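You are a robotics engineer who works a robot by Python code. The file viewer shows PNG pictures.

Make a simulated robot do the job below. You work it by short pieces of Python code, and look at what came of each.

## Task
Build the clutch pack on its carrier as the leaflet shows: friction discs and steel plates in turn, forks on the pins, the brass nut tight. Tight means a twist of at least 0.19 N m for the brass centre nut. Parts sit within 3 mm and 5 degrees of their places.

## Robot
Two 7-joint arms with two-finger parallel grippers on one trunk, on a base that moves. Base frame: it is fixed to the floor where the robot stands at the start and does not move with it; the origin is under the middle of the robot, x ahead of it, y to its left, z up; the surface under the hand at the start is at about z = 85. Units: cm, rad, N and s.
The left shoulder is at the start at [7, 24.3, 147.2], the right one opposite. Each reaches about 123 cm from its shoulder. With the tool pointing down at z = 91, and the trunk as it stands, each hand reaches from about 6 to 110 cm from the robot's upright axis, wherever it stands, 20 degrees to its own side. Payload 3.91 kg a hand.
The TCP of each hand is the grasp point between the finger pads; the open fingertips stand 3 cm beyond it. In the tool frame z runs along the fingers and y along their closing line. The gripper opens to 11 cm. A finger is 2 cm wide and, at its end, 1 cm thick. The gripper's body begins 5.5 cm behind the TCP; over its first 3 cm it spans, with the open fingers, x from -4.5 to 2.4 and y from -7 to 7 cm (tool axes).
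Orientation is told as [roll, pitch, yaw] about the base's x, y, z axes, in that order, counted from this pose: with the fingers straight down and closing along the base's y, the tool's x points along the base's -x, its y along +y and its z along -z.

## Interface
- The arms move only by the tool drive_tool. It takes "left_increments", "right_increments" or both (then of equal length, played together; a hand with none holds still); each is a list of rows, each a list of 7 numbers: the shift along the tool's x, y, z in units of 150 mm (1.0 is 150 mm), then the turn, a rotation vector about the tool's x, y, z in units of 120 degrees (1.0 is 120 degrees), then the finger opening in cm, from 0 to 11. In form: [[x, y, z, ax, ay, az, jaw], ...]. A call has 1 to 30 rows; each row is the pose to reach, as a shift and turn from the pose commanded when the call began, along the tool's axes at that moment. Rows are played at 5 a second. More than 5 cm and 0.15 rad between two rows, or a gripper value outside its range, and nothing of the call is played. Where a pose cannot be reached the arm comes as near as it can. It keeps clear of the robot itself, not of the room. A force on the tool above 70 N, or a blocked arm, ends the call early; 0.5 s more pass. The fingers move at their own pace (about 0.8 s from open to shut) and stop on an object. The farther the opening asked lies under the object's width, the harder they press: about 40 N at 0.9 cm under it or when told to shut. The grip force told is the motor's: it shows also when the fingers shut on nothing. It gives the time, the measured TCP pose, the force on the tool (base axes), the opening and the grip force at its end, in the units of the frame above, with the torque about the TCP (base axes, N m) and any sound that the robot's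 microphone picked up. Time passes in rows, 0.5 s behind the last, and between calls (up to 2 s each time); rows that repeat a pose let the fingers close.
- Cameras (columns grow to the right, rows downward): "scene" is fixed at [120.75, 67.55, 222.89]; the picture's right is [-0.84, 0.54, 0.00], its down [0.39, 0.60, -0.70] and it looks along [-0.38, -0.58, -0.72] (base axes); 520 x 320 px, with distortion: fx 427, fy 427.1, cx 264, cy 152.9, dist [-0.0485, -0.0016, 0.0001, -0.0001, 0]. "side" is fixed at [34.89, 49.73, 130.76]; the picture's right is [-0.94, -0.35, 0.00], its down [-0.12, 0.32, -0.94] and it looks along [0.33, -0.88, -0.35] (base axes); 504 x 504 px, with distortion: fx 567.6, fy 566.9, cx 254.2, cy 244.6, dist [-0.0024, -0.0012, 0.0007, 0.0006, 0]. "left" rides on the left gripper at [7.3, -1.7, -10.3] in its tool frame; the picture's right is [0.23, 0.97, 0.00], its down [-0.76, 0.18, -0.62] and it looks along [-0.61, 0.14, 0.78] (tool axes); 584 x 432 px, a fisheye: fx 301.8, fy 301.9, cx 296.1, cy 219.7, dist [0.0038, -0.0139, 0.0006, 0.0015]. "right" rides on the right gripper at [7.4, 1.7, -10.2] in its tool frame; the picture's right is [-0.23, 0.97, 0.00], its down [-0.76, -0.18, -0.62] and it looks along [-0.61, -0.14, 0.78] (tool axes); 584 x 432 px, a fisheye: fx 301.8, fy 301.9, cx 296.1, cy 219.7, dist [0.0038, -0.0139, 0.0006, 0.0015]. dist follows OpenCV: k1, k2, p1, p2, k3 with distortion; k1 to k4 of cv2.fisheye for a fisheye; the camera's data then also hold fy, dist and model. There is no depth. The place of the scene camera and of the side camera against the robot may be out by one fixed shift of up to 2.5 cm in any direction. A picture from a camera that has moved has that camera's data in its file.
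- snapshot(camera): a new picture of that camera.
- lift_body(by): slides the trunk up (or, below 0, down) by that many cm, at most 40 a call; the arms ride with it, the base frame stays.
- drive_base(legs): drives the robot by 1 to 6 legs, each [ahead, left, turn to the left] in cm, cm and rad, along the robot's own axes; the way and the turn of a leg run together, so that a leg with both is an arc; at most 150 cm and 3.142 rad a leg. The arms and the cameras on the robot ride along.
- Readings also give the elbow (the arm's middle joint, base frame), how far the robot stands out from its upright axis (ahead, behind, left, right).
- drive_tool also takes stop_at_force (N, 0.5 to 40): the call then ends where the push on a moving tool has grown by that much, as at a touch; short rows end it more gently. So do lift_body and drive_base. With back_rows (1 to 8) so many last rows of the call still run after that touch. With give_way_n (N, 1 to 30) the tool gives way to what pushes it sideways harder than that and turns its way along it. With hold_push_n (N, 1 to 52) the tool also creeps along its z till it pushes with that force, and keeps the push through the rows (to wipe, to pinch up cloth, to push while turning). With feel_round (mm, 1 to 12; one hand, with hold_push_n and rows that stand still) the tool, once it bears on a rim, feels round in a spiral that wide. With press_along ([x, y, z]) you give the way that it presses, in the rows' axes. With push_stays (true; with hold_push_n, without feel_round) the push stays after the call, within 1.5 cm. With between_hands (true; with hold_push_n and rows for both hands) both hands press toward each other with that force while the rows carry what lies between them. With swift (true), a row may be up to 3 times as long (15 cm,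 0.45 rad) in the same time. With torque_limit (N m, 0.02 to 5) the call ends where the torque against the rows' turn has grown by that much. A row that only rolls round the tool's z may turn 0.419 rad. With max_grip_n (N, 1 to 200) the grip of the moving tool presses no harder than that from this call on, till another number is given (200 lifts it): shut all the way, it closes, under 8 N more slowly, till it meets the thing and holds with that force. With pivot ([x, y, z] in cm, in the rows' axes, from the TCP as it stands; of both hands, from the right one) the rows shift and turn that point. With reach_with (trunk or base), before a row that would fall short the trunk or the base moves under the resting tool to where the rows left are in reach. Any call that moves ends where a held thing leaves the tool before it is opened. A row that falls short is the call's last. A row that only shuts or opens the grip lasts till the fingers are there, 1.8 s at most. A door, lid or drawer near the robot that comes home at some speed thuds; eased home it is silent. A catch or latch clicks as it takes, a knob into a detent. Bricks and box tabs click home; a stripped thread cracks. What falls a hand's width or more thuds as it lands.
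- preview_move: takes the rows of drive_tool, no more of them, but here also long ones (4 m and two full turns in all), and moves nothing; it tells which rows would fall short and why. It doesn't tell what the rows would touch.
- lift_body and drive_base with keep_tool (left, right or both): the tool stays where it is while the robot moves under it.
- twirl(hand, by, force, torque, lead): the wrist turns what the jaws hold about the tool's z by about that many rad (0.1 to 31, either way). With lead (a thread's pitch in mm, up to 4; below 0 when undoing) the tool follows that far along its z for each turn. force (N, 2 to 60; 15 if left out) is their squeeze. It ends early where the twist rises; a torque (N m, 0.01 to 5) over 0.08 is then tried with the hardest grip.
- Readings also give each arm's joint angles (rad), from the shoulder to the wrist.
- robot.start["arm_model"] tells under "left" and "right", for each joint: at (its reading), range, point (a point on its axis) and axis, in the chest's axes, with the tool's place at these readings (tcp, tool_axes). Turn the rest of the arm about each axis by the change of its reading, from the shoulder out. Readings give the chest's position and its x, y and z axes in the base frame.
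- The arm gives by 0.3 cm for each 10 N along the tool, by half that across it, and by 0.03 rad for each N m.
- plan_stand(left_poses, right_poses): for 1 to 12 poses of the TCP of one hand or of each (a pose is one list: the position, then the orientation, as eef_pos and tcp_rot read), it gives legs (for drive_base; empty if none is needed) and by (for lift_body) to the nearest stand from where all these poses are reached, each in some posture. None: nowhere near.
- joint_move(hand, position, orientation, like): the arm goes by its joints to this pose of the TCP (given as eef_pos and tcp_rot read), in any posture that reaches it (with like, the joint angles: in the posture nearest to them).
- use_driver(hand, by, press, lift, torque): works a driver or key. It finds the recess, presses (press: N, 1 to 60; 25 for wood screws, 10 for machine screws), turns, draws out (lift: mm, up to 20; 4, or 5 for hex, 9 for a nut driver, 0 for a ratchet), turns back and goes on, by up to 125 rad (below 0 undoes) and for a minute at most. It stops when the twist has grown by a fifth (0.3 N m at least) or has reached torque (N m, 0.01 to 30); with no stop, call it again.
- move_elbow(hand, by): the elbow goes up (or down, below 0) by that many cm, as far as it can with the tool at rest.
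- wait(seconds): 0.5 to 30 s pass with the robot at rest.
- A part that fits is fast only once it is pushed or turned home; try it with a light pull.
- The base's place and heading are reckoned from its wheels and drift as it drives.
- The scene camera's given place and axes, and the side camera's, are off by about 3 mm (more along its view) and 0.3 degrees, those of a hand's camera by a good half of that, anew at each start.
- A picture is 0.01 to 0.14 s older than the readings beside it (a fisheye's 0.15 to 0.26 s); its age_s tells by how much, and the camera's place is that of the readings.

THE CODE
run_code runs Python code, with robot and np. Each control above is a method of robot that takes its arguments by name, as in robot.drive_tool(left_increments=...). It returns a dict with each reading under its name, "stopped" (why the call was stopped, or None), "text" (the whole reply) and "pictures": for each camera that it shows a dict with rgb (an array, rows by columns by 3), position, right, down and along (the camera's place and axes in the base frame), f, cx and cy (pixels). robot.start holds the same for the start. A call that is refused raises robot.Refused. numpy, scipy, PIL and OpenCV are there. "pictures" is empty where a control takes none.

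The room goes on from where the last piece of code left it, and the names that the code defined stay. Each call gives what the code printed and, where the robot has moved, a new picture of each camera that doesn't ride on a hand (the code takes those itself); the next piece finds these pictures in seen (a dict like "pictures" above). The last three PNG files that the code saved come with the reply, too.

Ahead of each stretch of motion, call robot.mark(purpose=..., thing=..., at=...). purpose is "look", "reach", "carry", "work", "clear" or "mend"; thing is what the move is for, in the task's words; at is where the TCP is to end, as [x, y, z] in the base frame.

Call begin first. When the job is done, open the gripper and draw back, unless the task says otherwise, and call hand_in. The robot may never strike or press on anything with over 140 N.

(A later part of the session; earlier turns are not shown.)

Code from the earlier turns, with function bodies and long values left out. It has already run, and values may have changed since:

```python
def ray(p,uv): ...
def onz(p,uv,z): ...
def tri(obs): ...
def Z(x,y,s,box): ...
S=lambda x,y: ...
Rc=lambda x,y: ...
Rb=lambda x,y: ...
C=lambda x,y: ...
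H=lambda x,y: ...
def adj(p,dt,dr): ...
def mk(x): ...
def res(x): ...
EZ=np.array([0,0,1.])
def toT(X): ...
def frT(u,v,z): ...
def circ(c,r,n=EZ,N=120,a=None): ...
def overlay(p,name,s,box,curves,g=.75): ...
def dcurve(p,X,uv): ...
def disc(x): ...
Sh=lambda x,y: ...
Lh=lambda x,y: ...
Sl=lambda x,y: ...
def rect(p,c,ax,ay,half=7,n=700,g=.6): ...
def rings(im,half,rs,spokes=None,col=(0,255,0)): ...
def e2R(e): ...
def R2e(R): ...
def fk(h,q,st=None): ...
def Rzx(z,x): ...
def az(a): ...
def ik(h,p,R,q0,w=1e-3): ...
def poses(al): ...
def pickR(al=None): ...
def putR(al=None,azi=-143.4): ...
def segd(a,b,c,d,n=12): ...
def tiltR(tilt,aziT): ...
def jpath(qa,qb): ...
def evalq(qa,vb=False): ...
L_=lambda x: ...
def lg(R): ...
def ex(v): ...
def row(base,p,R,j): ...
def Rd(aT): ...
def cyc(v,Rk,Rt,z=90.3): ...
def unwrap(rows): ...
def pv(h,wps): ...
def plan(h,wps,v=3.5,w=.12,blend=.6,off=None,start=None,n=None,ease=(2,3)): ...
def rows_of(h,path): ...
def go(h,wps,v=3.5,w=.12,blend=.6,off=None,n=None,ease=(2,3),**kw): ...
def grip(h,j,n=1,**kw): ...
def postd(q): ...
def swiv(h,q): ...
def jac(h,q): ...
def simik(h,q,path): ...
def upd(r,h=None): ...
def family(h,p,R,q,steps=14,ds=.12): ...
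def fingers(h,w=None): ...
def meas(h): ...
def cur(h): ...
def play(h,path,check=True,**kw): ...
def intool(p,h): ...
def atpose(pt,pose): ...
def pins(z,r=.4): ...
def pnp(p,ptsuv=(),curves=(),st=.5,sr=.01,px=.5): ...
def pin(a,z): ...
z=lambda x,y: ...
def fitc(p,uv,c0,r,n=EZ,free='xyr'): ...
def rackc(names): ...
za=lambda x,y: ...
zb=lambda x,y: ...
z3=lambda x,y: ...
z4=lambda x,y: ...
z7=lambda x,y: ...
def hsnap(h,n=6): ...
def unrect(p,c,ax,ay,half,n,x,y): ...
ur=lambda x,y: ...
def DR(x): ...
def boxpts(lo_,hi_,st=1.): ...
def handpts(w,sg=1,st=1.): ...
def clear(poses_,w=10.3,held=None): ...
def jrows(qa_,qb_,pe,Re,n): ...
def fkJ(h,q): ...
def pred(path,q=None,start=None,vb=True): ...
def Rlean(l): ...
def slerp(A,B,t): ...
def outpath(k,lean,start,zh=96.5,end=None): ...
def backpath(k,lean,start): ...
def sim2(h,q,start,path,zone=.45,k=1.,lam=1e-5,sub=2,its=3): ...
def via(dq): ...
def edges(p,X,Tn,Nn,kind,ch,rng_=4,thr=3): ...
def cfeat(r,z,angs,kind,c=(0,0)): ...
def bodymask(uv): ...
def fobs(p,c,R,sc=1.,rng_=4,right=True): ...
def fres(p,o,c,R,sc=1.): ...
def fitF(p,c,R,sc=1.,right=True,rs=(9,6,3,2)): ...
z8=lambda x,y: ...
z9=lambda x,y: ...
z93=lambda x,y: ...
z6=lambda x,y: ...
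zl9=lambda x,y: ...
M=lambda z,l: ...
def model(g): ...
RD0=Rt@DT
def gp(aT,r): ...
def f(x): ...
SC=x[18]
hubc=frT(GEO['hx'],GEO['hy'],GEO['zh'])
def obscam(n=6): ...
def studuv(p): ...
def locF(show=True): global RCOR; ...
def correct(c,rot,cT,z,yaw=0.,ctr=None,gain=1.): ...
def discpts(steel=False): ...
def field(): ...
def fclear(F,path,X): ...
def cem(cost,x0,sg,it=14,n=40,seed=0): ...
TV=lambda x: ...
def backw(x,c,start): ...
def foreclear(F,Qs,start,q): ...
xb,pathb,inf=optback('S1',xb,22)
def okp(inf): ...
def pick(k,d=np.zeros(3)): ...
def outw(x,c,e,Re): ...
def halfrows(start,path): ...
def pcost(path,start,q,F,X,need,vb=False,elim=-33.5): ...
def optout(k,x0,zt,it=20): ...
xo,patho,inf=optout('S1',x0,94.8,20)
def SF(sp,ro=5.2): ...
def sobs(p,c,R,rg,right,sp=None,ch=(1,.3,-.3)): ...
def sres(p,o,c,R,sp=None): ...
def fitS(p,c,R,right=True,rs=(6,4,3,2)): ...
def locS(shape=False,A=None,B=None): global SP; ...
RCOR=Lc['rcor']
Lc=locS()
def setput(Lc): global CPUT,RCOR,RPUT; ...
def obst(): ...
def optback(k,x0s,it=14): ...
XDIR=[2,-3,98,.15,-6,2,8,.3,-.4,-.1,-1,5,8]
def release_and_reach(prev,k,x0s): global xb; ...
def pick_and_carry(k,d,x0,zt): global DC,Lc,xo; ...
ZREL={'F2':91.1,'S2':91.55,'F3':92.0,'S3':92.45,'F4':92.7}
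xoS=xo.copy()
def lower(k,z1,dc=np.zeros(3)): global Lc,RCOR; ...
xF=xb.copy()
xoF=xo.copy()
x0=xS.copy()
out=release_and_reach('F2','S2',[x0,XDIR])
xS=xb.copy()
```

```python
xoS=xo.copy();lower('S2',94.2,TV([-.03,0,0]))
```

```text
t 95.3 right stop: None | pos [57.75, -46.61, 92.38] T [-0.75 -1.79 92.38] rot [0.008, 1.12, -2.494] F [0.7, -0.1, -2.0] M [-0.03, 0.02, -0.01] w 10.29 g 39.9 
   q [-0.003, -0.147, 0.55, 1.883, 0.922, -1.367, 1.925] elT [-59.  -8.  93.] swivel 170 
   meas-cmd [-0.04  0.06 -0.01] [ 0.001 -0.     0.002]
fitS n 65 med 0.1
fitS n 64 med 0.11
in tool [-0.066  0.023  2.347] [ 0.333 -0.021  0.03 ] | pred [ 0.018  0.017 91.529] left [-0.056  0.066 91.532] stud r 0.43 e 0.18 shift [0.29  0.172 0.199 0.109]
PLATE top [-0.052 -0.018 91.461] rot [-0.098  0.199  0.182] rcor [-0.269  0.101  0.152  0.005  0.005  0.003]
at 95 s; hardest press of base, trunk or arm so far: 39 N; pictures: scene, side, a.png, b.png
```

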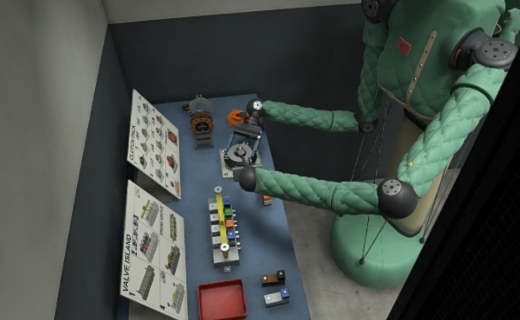

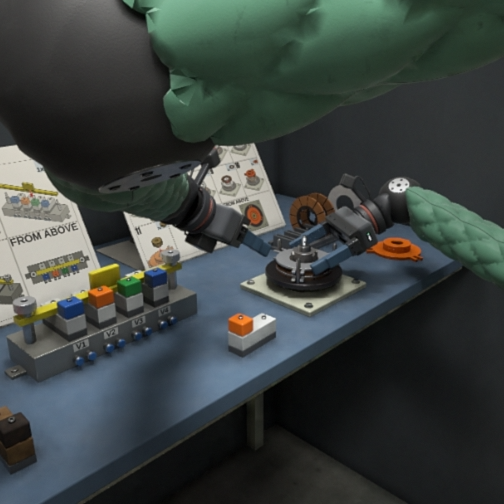

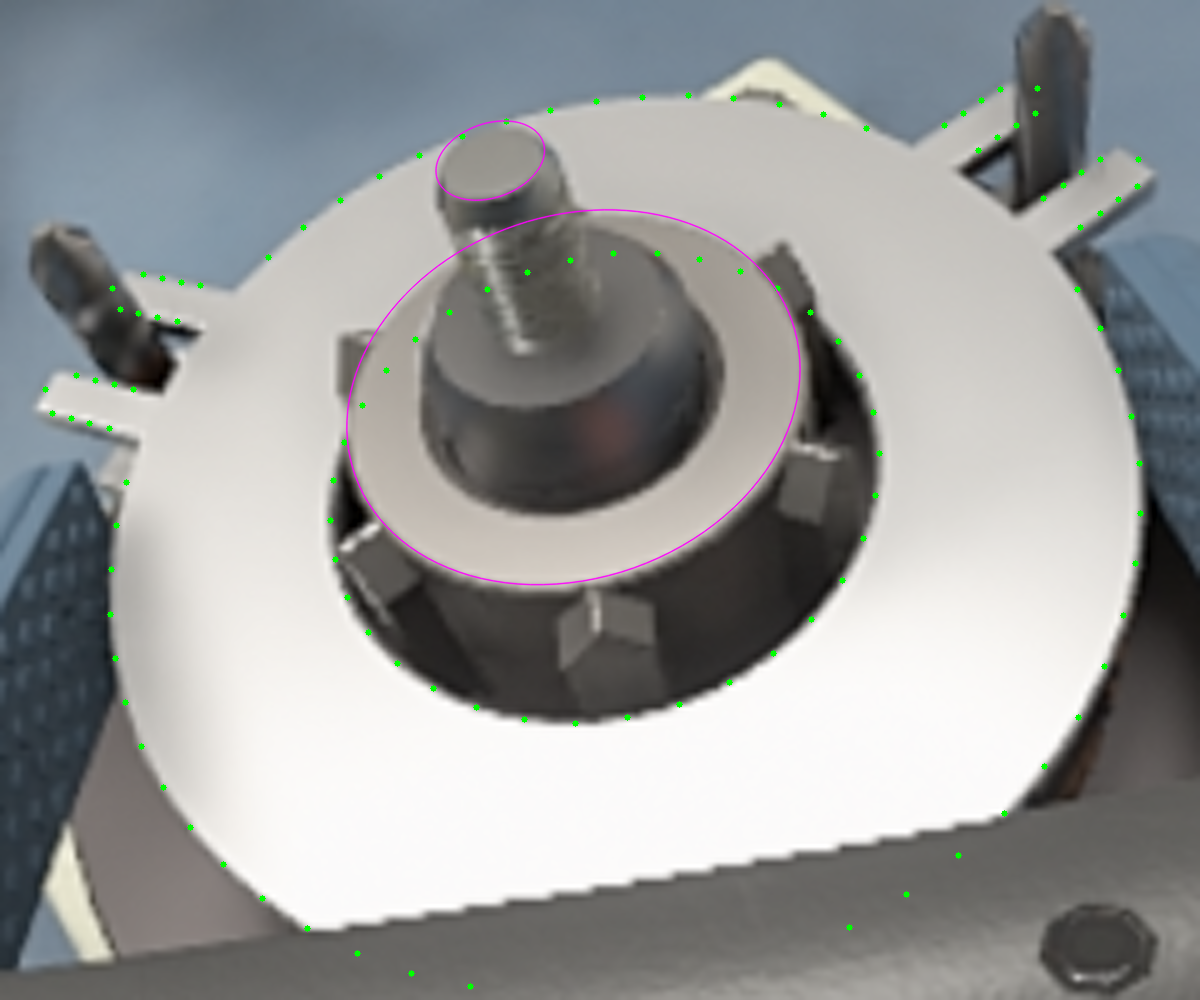

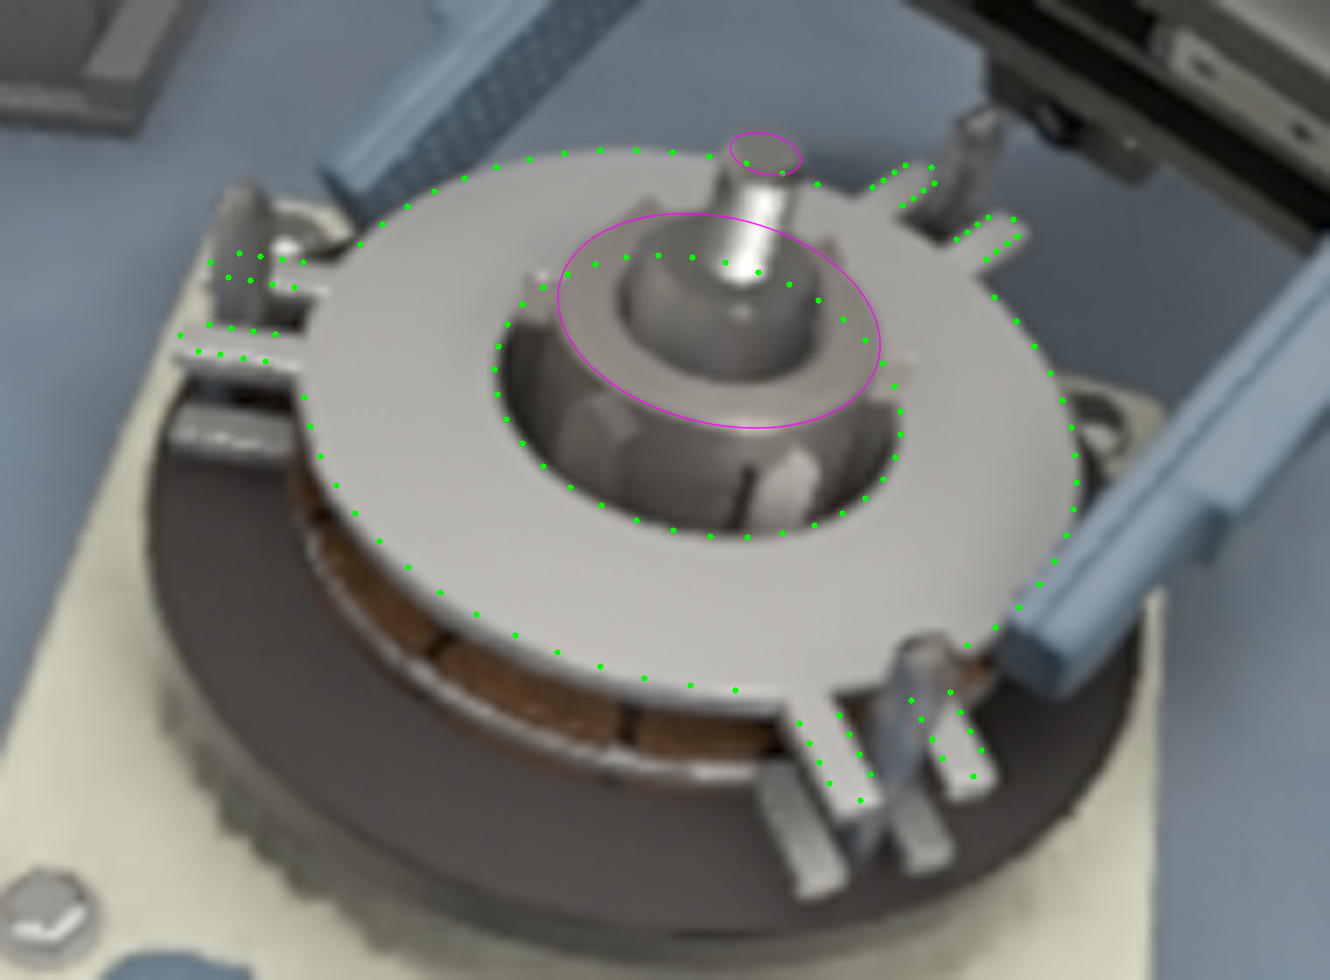

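```python
setput(Lc)
x0=xF.copy();x0[5]+=2
out=release_and_reach('S2','F3',[x0,XDIR])
if out: cL,RL,_=fitS(out[1],frT(0,0,90.75),RD0,False,(4,3,2,2));print(toT(cL),np.degrees(lg(RL@RD0.T)))
```

```text
put offset 0.39405157092202625 -0.02959232664332004 -0.1548030368457205
(np.float64(59.5148192125486), array([ 4.179, -8.013, 96.178,  0.003, -4.717,  5.528,  4.271,  0.766, -0.957, -0.069, -1.055,  3.369, 24.676]))
n 23 L 26 A 2.24 mg 0.05 fore 9.7 
 el [-10. -12. -14. -16. -18. -18. -19. -19. -19. -19. -18. -18. -19. -19. -20. -20. -21. -21. -21. -20. -19. -18. -18.] 
 cl [1.8 1.9 2.5 2.2 1.6 1.6 1.9 2.  1.9 2.  2.2 2.6 3.1 3.5 3.8 3.4 3.4 3.5 3.8 4.  4.  3.9 3.6 3.4 3.2 2.8 2.7 2.3 2.3 2.  1.7 1.6 1.5 1.3 1.1 0.8 0.8
 0.8 0.8 0.7 0.8 0.8 0.8 0.8 0.7 0.8] 
 q [ 0.39  0.22  0.21  1.5  -0.36 -1.96  1.56]
{'el': np.float64(-21.16263845041603), 'mg': np.float64(0.051180989725706505), 'fore': np.float64(9.6875), 'viol': np.float64(0.0)}
t 95.9 right stop: None | pos [57.71, -46.67, 92.37] T [-0.76 -1.87 92.37] rot [0.006, 1.12, -2.495] F [-0.1, -0.8, 0.3] M [-0.01, 0.01, 0.02] w 11.02 g 0.1 
   q [-0.005, -0.148, 0.55, 1.883, 0.92, -1.367, 1.925] elT [-59.  -9.  93.] swivel 170 
   extra {'left_mean force': [-0.44, 0.37, -0.03], 'right_mean force': [-0.13, 0.14, -0.98]}
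t 100.9 right stop: None | pos [66.13, -67.89, 96.14] T [ 15.39 -18.    96.14] rot [0.0, -0.45, -1.978] F [-0.8, -0.5, 0.0] M [0.0, -0.03, 0.04] w 11.02 g 0.0 
   q [0.386, 0.211, 0.223, 1.515, -0.368, -1.96, 1.552] elT [-33. -17. 100.] swivel -173 
   meas-cmd [-0.02  0.04  0.02] [ 0.004 -0.002  0.001]
fitF n 92 med 0.11
next disc off [-0.109 -0.006 -0.102] [0.248 0.908 0.124]
fitS n 63 med 0.1
[-0.045  0.158 90.813] [ 0.055 -0.092 -0.096]
at 101 s; hardest press of base, trunk or arm so far: 39 N; pictures: scene, side, a.png, b.png
```

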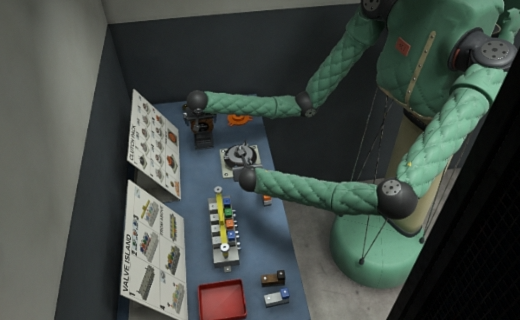

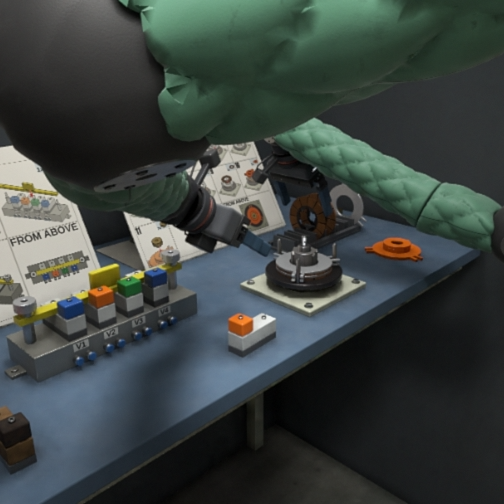

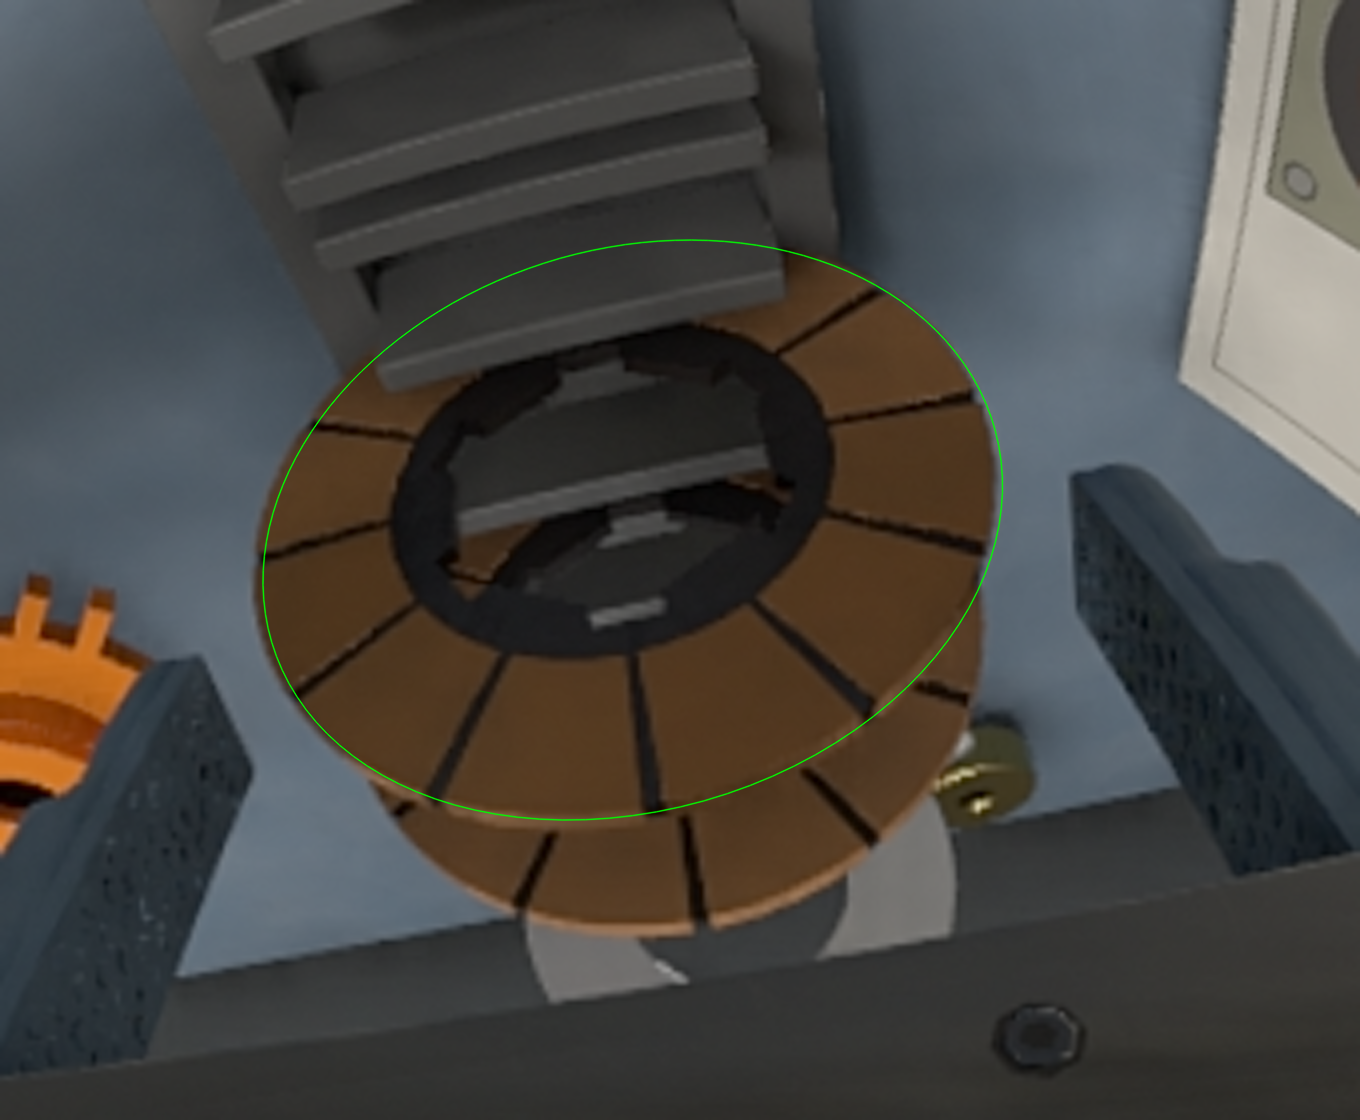

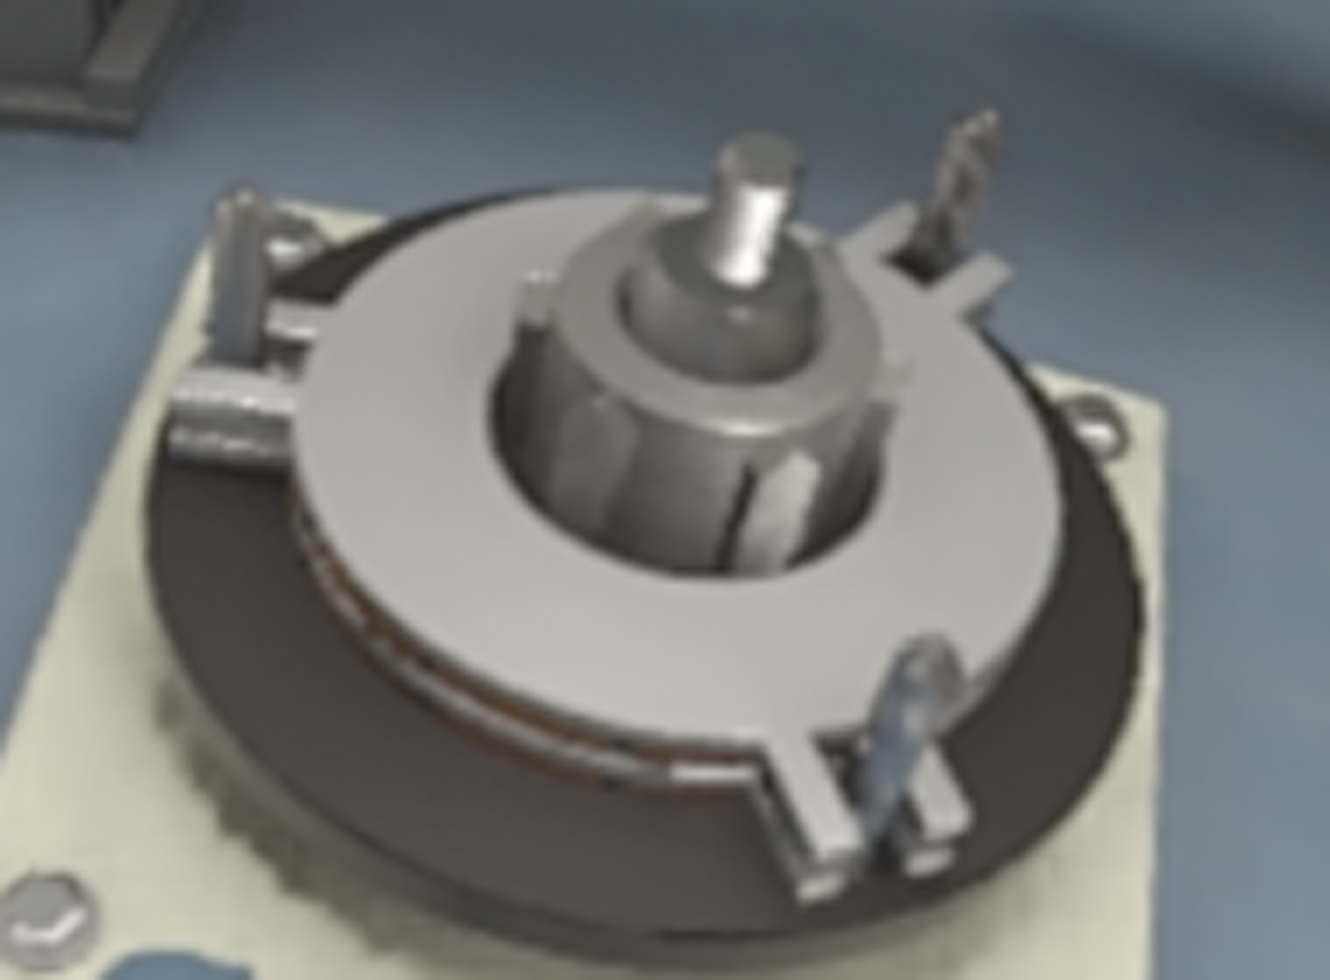

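```python
xF=xb.copy();ZREL['F3']=91.95
pick_and_carry('F3',TV([-.09,0,-.03]),xoF,94.1)
```

```text
elbow v [-17. -16. -15. -14. -14.] margin 0.06 q2min 0.13 end [ 0.39  0.13  0.31  1.48 -0.47 -1.88  1.5 ]
t 102.7 right stop: None | pos [66.11, -68.0, 92.97] T [ 15.42 -18.11  92.97] rot [0.0, -0.448, -1.981] F [0.7, -0.9, 0.4] M [0.0, -0.02, 0.0] w 11.02 g 0.2 
   q [0.368, 0.208, 0.22, 1.477, -0.356, -1.909, 1.581] elT [-34. -17.  99.] swivel -173 
   meas-cmd [ 0.1  -0.07 -0.12] [ 0.005 -0.002 -0.002]
t 103.2 right stop: None | pos [66.13, -67.99, 92.94] T [ 15.43 -18.09  92.94] rot [-0.003, -0.457, -1.978] F [0.1, 0.1, 0.1] M [0.01, 0.02, 0.01] w 10.22 g 39.9 
   q [0.37, 0.209, 0.216, 1.473, -0.361, -1.911, 1.581] elT [-34. -17.  99.] swivel -173 
   extra {'left_mean force': [0.22, -0.04, 0.1], 'right_mean force': [-0.35, -0.22, 0.11]}
(np.float64(56.924493273188105), array([  2.853,  -2.237, 100.018,   0.002,  -7.26 ,   9.221,   5.963,   0.521,  -0.489,  -0.149,  -1.991,   4.622,   3.184]))
n 21 L 30 A 1.76 mg 0.06 fore 9.2 
 el [-17. -16. -16. -14. -11.  -9.  -7.  -5.  -4.  -4.  -3.  -3.  -3.  -3.  -3.  -3.  -4.  -4.  -6.  -7.  -8.] 
 cl [0.2 0.2 0.2 0.4 0.  1.  1.5 2.  2.  2.3 2.5 2.8 3.  3.2 3.6 4.1 4.9 4.6 4.5 3.9 3.6 3.6 3.4 2.9 2.5 2.5 2.4 2.2 2.1 2.5 2.8 3.2 3.4 3.5 2.8 2.  2.
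 2.1 1.5 1.1 0.9 0.7] 
 q [ 0.01 -0.15  0.55  1.94  0.9  -1.4   1.97]
{'el': np.float64(-16.867483484299736), 'mg': np.float64(0.06495067053574166), 'fore': np.float64(9.249456405639648), 'viol': np.float64(0.0)}
t 107.9 right stop: None | pos [57.78, -46.67, 95.1] T [-0.7  -1.84 95.1 ] rot [0.021, 1.115, -2.484] F [0.1, 0.8, -1.2] M [-0.04, 0.06, -0.03] w 10.22 g 40.1 
   q [0.0, -0.14, 0.539, 1.932, 0.902, -1.389, 1.976] elT [-58.  -9.  93.] swivel 171 
   meas-cmd [-0.03  0.02  0.01] [-0.007  0.    -0.001]
fitF n 112 med 0.09
fitF n 113 med 0.08
in tool [-0.061  0.019  2.21 ] [-0.032 -0.075  0.046] | pred [-0.068 -0.141 94.224] left [-0.076 -0.112 94.044] stud r 0.40 e 0.10 shift [0.409 0.047 0.266 0.011]
DISC top [-0.064 -0.026 94.118] rot [ 0.007 -0.129  0.044] rcor [-0.252  0.243  0.044  0.003  0.003  0.001]
at 108 s; hardest press of base, trunk or arm so far: 39 N; pictures: scene, side, a.png, b.png
```

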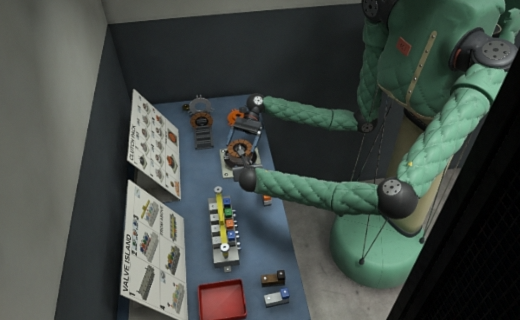

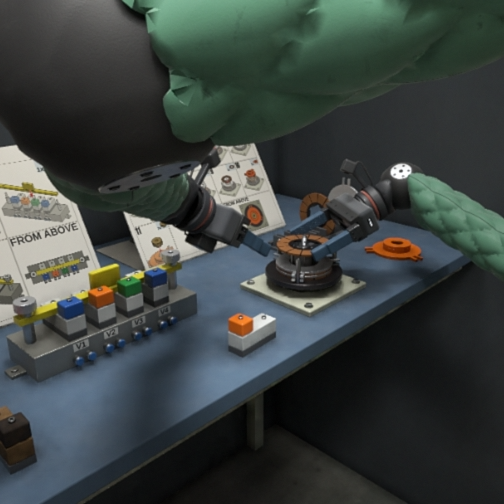

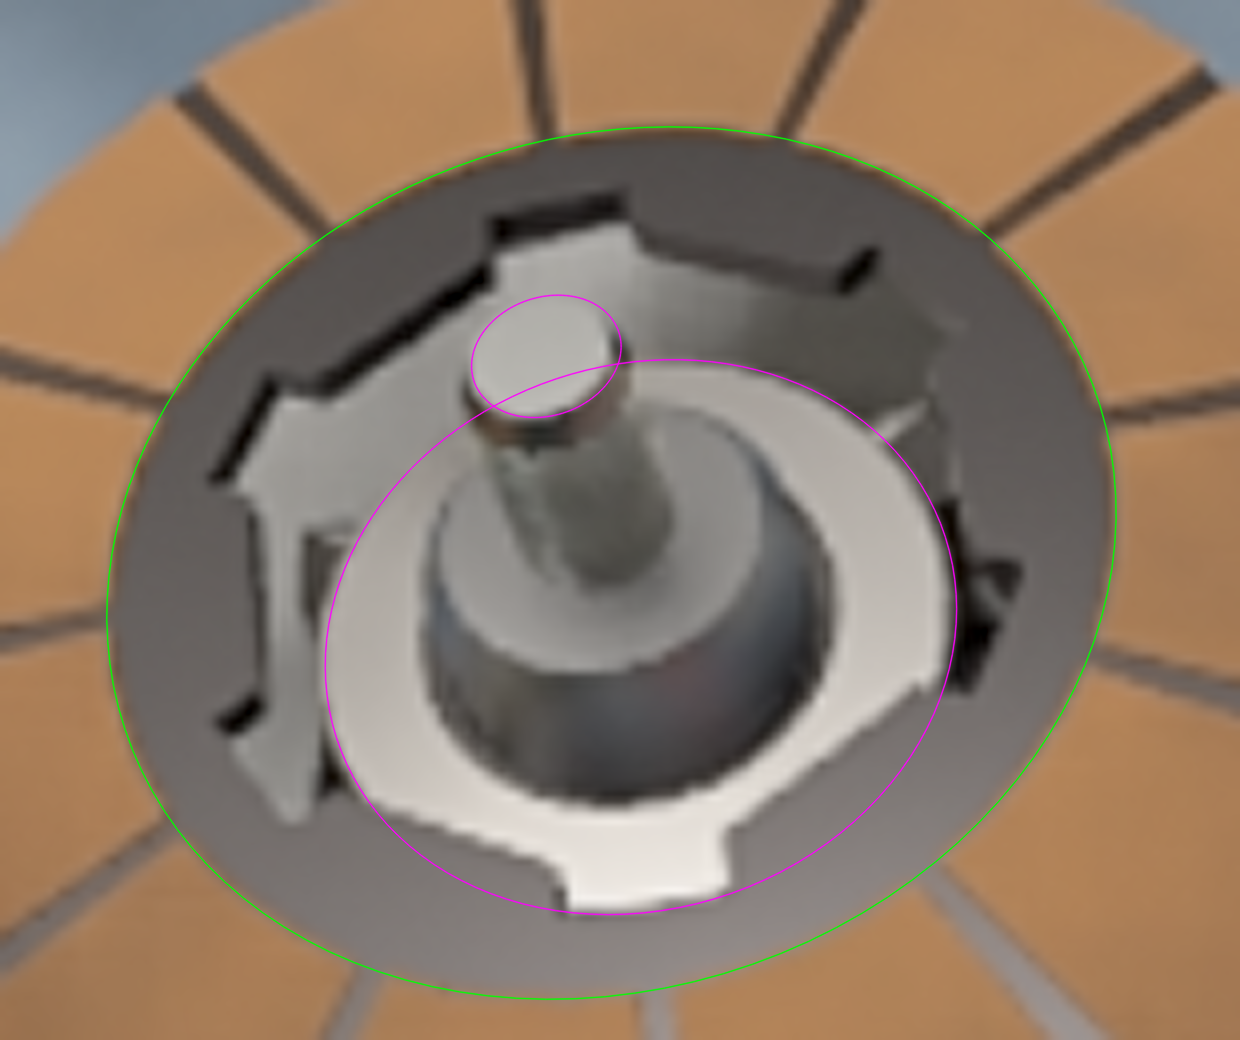

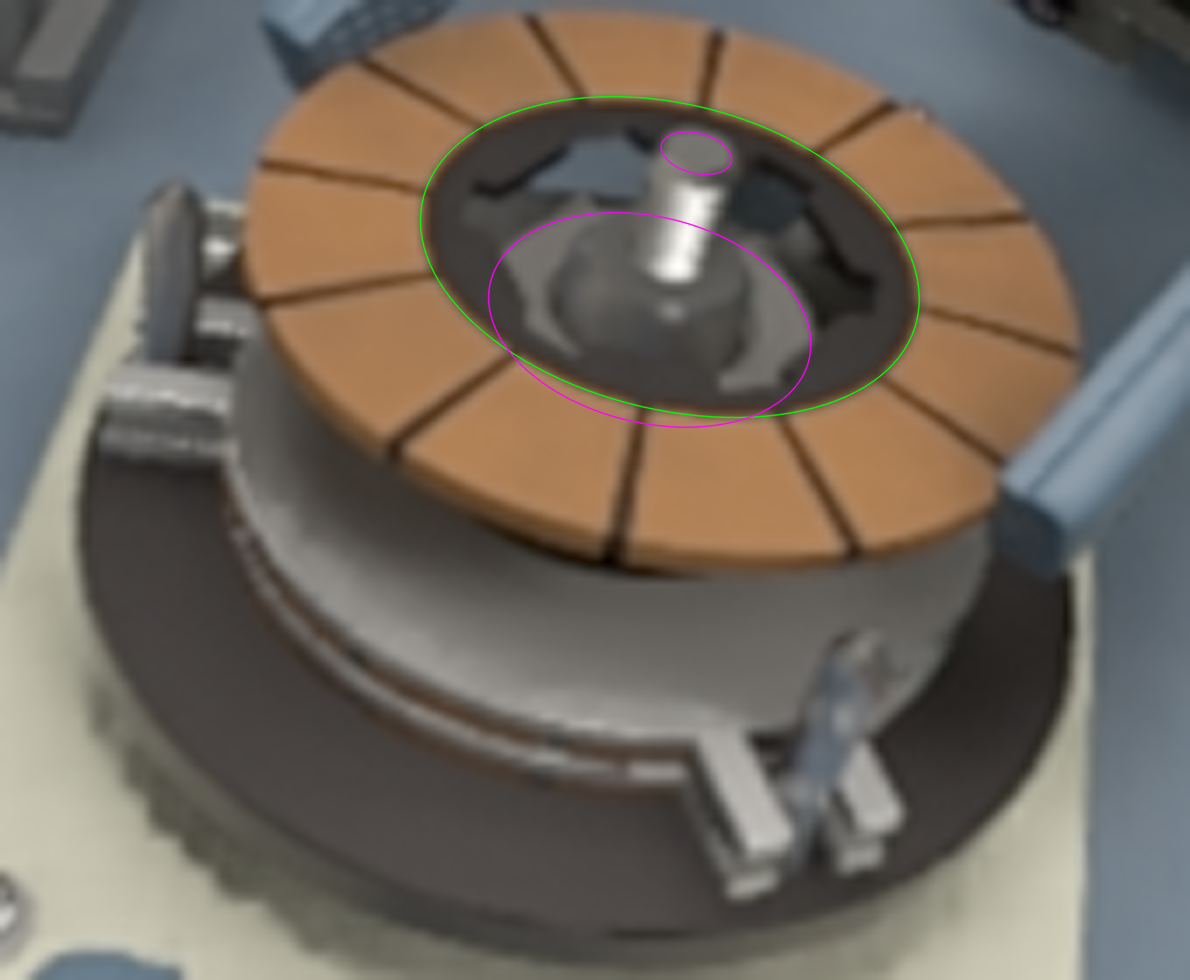

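```python
xoF=xo.copy();lower('F3',93.7,TV([0,-.01,0]))
```

```text
t 109.6 right stop: None | pos [57.94, -46.57, 92.89] T [-0.59 -1.68 92.89] rot [0.008, 1.121, -2.494] F [-0.8, -0.9, -0.9] M [-0.03, 0.06, -0.04] w 10.22 g 39.6 
   q [-0.005, -0.143, 0.545, 1.892, 0.92, -1.363, 1.937] elT [-59.  -9.  93.] swivel 171 
   meas-cmd [ 0.06  0.16 -0.03] [ 0.003 -0.003 -0.001]
fitF n 111 med 0.09
fitF n 112 med 0.1
in tool [-0.059  0.018  2.207] [-0.    -0.064  0.034] | pred [-0.019  0.04  91.941] left [-0.075 -0.031 91.986] stud r 0.40 e 0.17 shift [0.219 0.249 0.084 0.194]
DISC top [-0.079 -0.054 91.969] rot [-0.028 -0.21   0.047] rcor [-0.403  0.237  0.065  0.    -0.001 -0.002]
at 110 s; hardest press of base, trunk or arm so far: 39 N; pictures: scene, side, a.png, b.png
```

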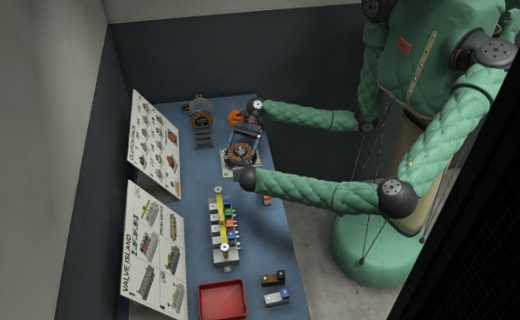

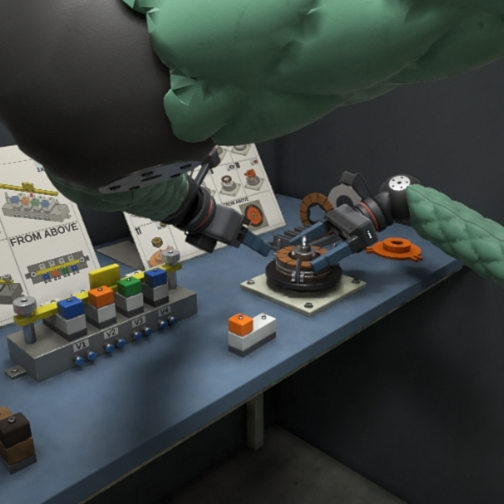

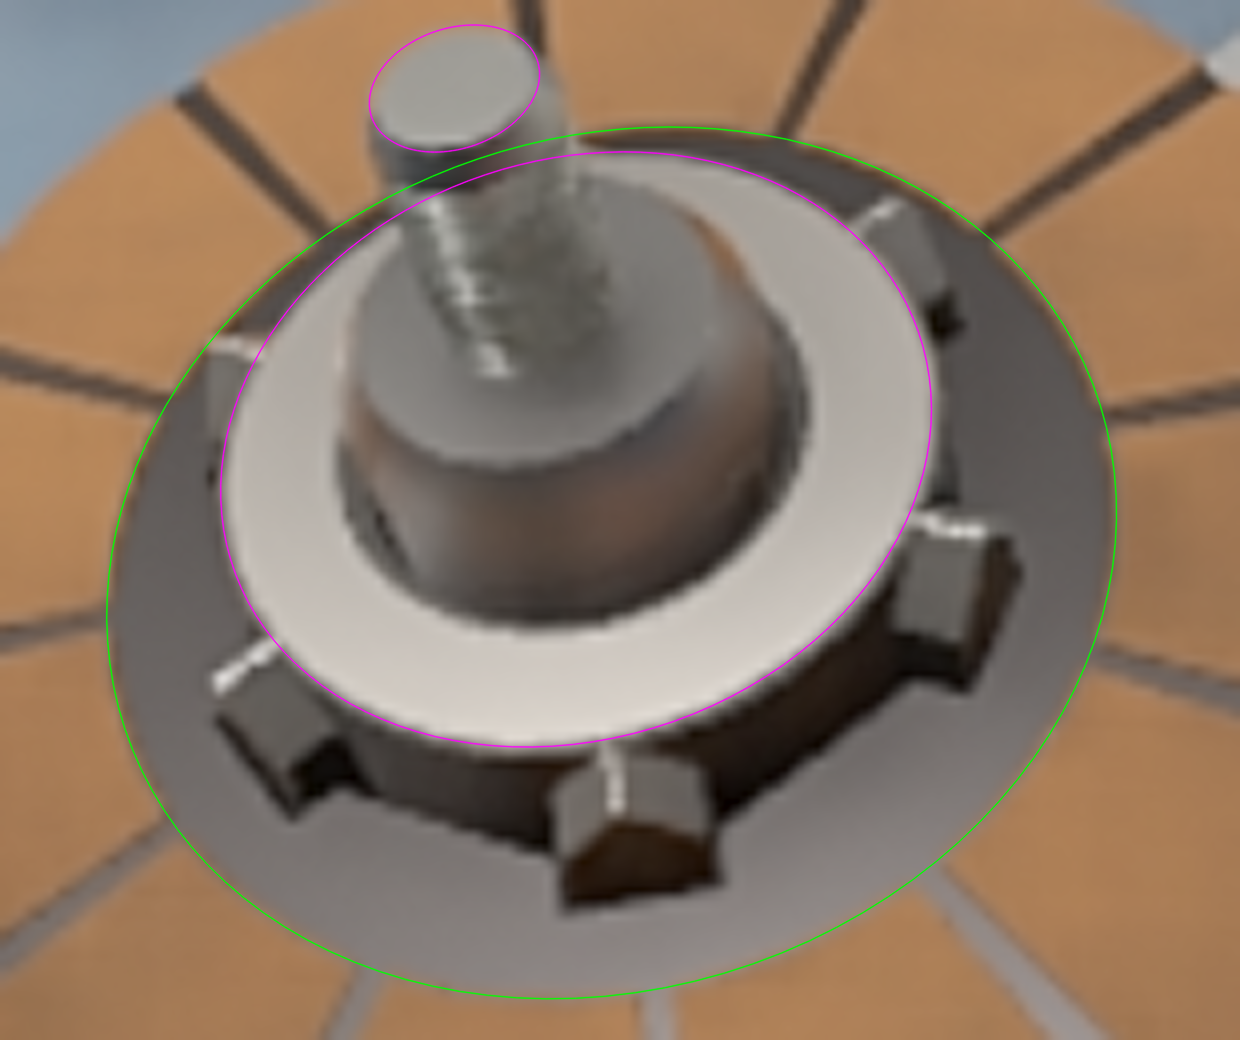

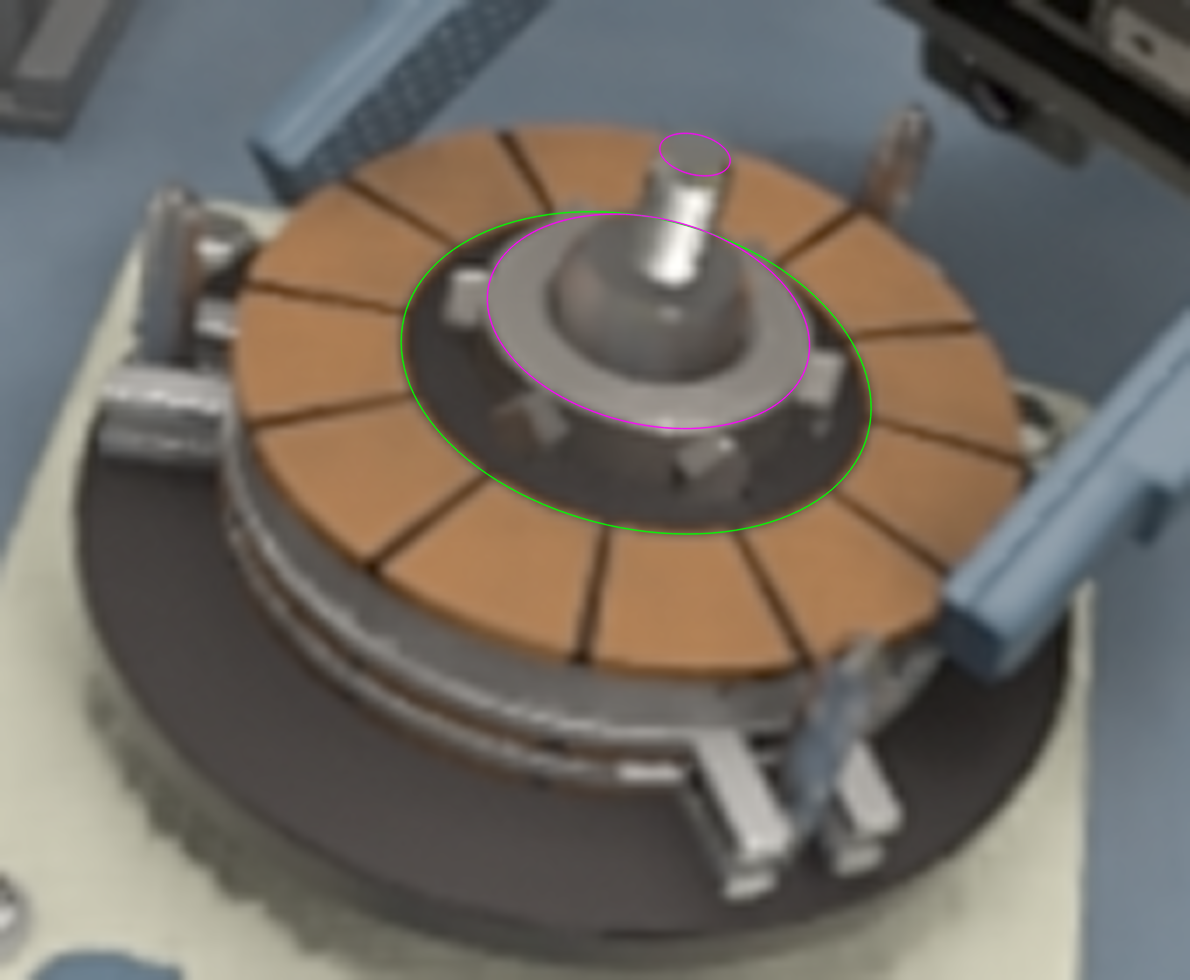

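```python
setput(Lc)
x0=xS.copy();x0[5]+=3
out=release_and_reach('F3','S3',[x0,xS])
if out: cL,RL,_=fitF(out[1],frT(0,0,91.2),RD0,SC,False,(4,3,2,2));print(toT(cL),np.degrees(lg(RL@RD0.T)))
```

```text
put offset 0.4439668562048087 -0.0516006234519832 -0.07310509945932608
(np.float64(68.31860183227373), array([ 4.427, -9.462, 96.643,  0.005, -6.995, 16.517,  5.143,  0.665, -0.92 , -0.054,  0.111,  3.051,  7.942]))
n 23 L 36 A 2.12 mg 0.09 fore 10.2 
 el [-10. -12. -15. -17. -18. -19. -20. -21. -21. -21. -22. -22. -23. -24. -26. -28. -29. -31. -32. -33. -33. -33. -33.] 
 cl [1.6 2.  2.6 2.1 1.6 1.9 2.  1.8 1.7 1.9 2.3 2.7 3.2 3.6 4.2 4.5 4.9 5.2 5.3 5.2 5.5 5.4 5.2 5.2 4.5 4.1 3.3 2.7 2.3 2.2 1.8 1.8 2.2 2.9 3.4 3.9 2.9
 2.1 1.3 0.8 0.9 0.6 0.6 0.8 0.8 0.8] 
 q [ 0.28  0.5   0.17  1.49 -0.02 -1.91  1.65]
{'el': np.float64(-33.47557801313575), 'mg': np.float64(0.09354870435684859), 'fore': np.float64(10.1875), 'viol': np.float64(0.0)}
t 110.2 right stop: None | pos [57.96, -46.57, 92.85] T [-0.57 -1.67 92.85] rot [0.006, 1.121, -2.496] F [0.6, -0.3, -0.4] M [-0.01, 0.01, 0.0] w 10.98 g 0.0 
   q [-0.005, -0.143, 0.545, 1.89, 0.92, -1.363, 1.937] elT [-59.  -9.  93.] swivel 171 
   extra {'left_mean force': [0.03, -0.11, -0.06], 'right_mean force': [-0.19, -0.1, -0.59]}
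t 115.3 right stop: None | pos [60.44, -81.16, 96.11] T [ 15.44 -32.44  96.11] rot [-0.002, -0.454, -1.981] F [0.0, -0.5, 0.0] M [0.01, -0.01, 0.01] w 10.98 g 0.0 
   q [0.286, 0.456, 0.22, 1.506, -0.099, -1.92, 1.587] elT [-34. -31. 102.] swivel -158 
   meas-cmd [ 0.03 -0.05 -0.01] [ 0.001  0.002 -0.003]
fitF n 110 med 0.1
[-0.035  0.072 91.19 ] [-0.139 -0.036  0.174]
at 115 s; hardest press of base, trunk or arm so far: 39 N; pictures: scene, side, a.png, b.png
```

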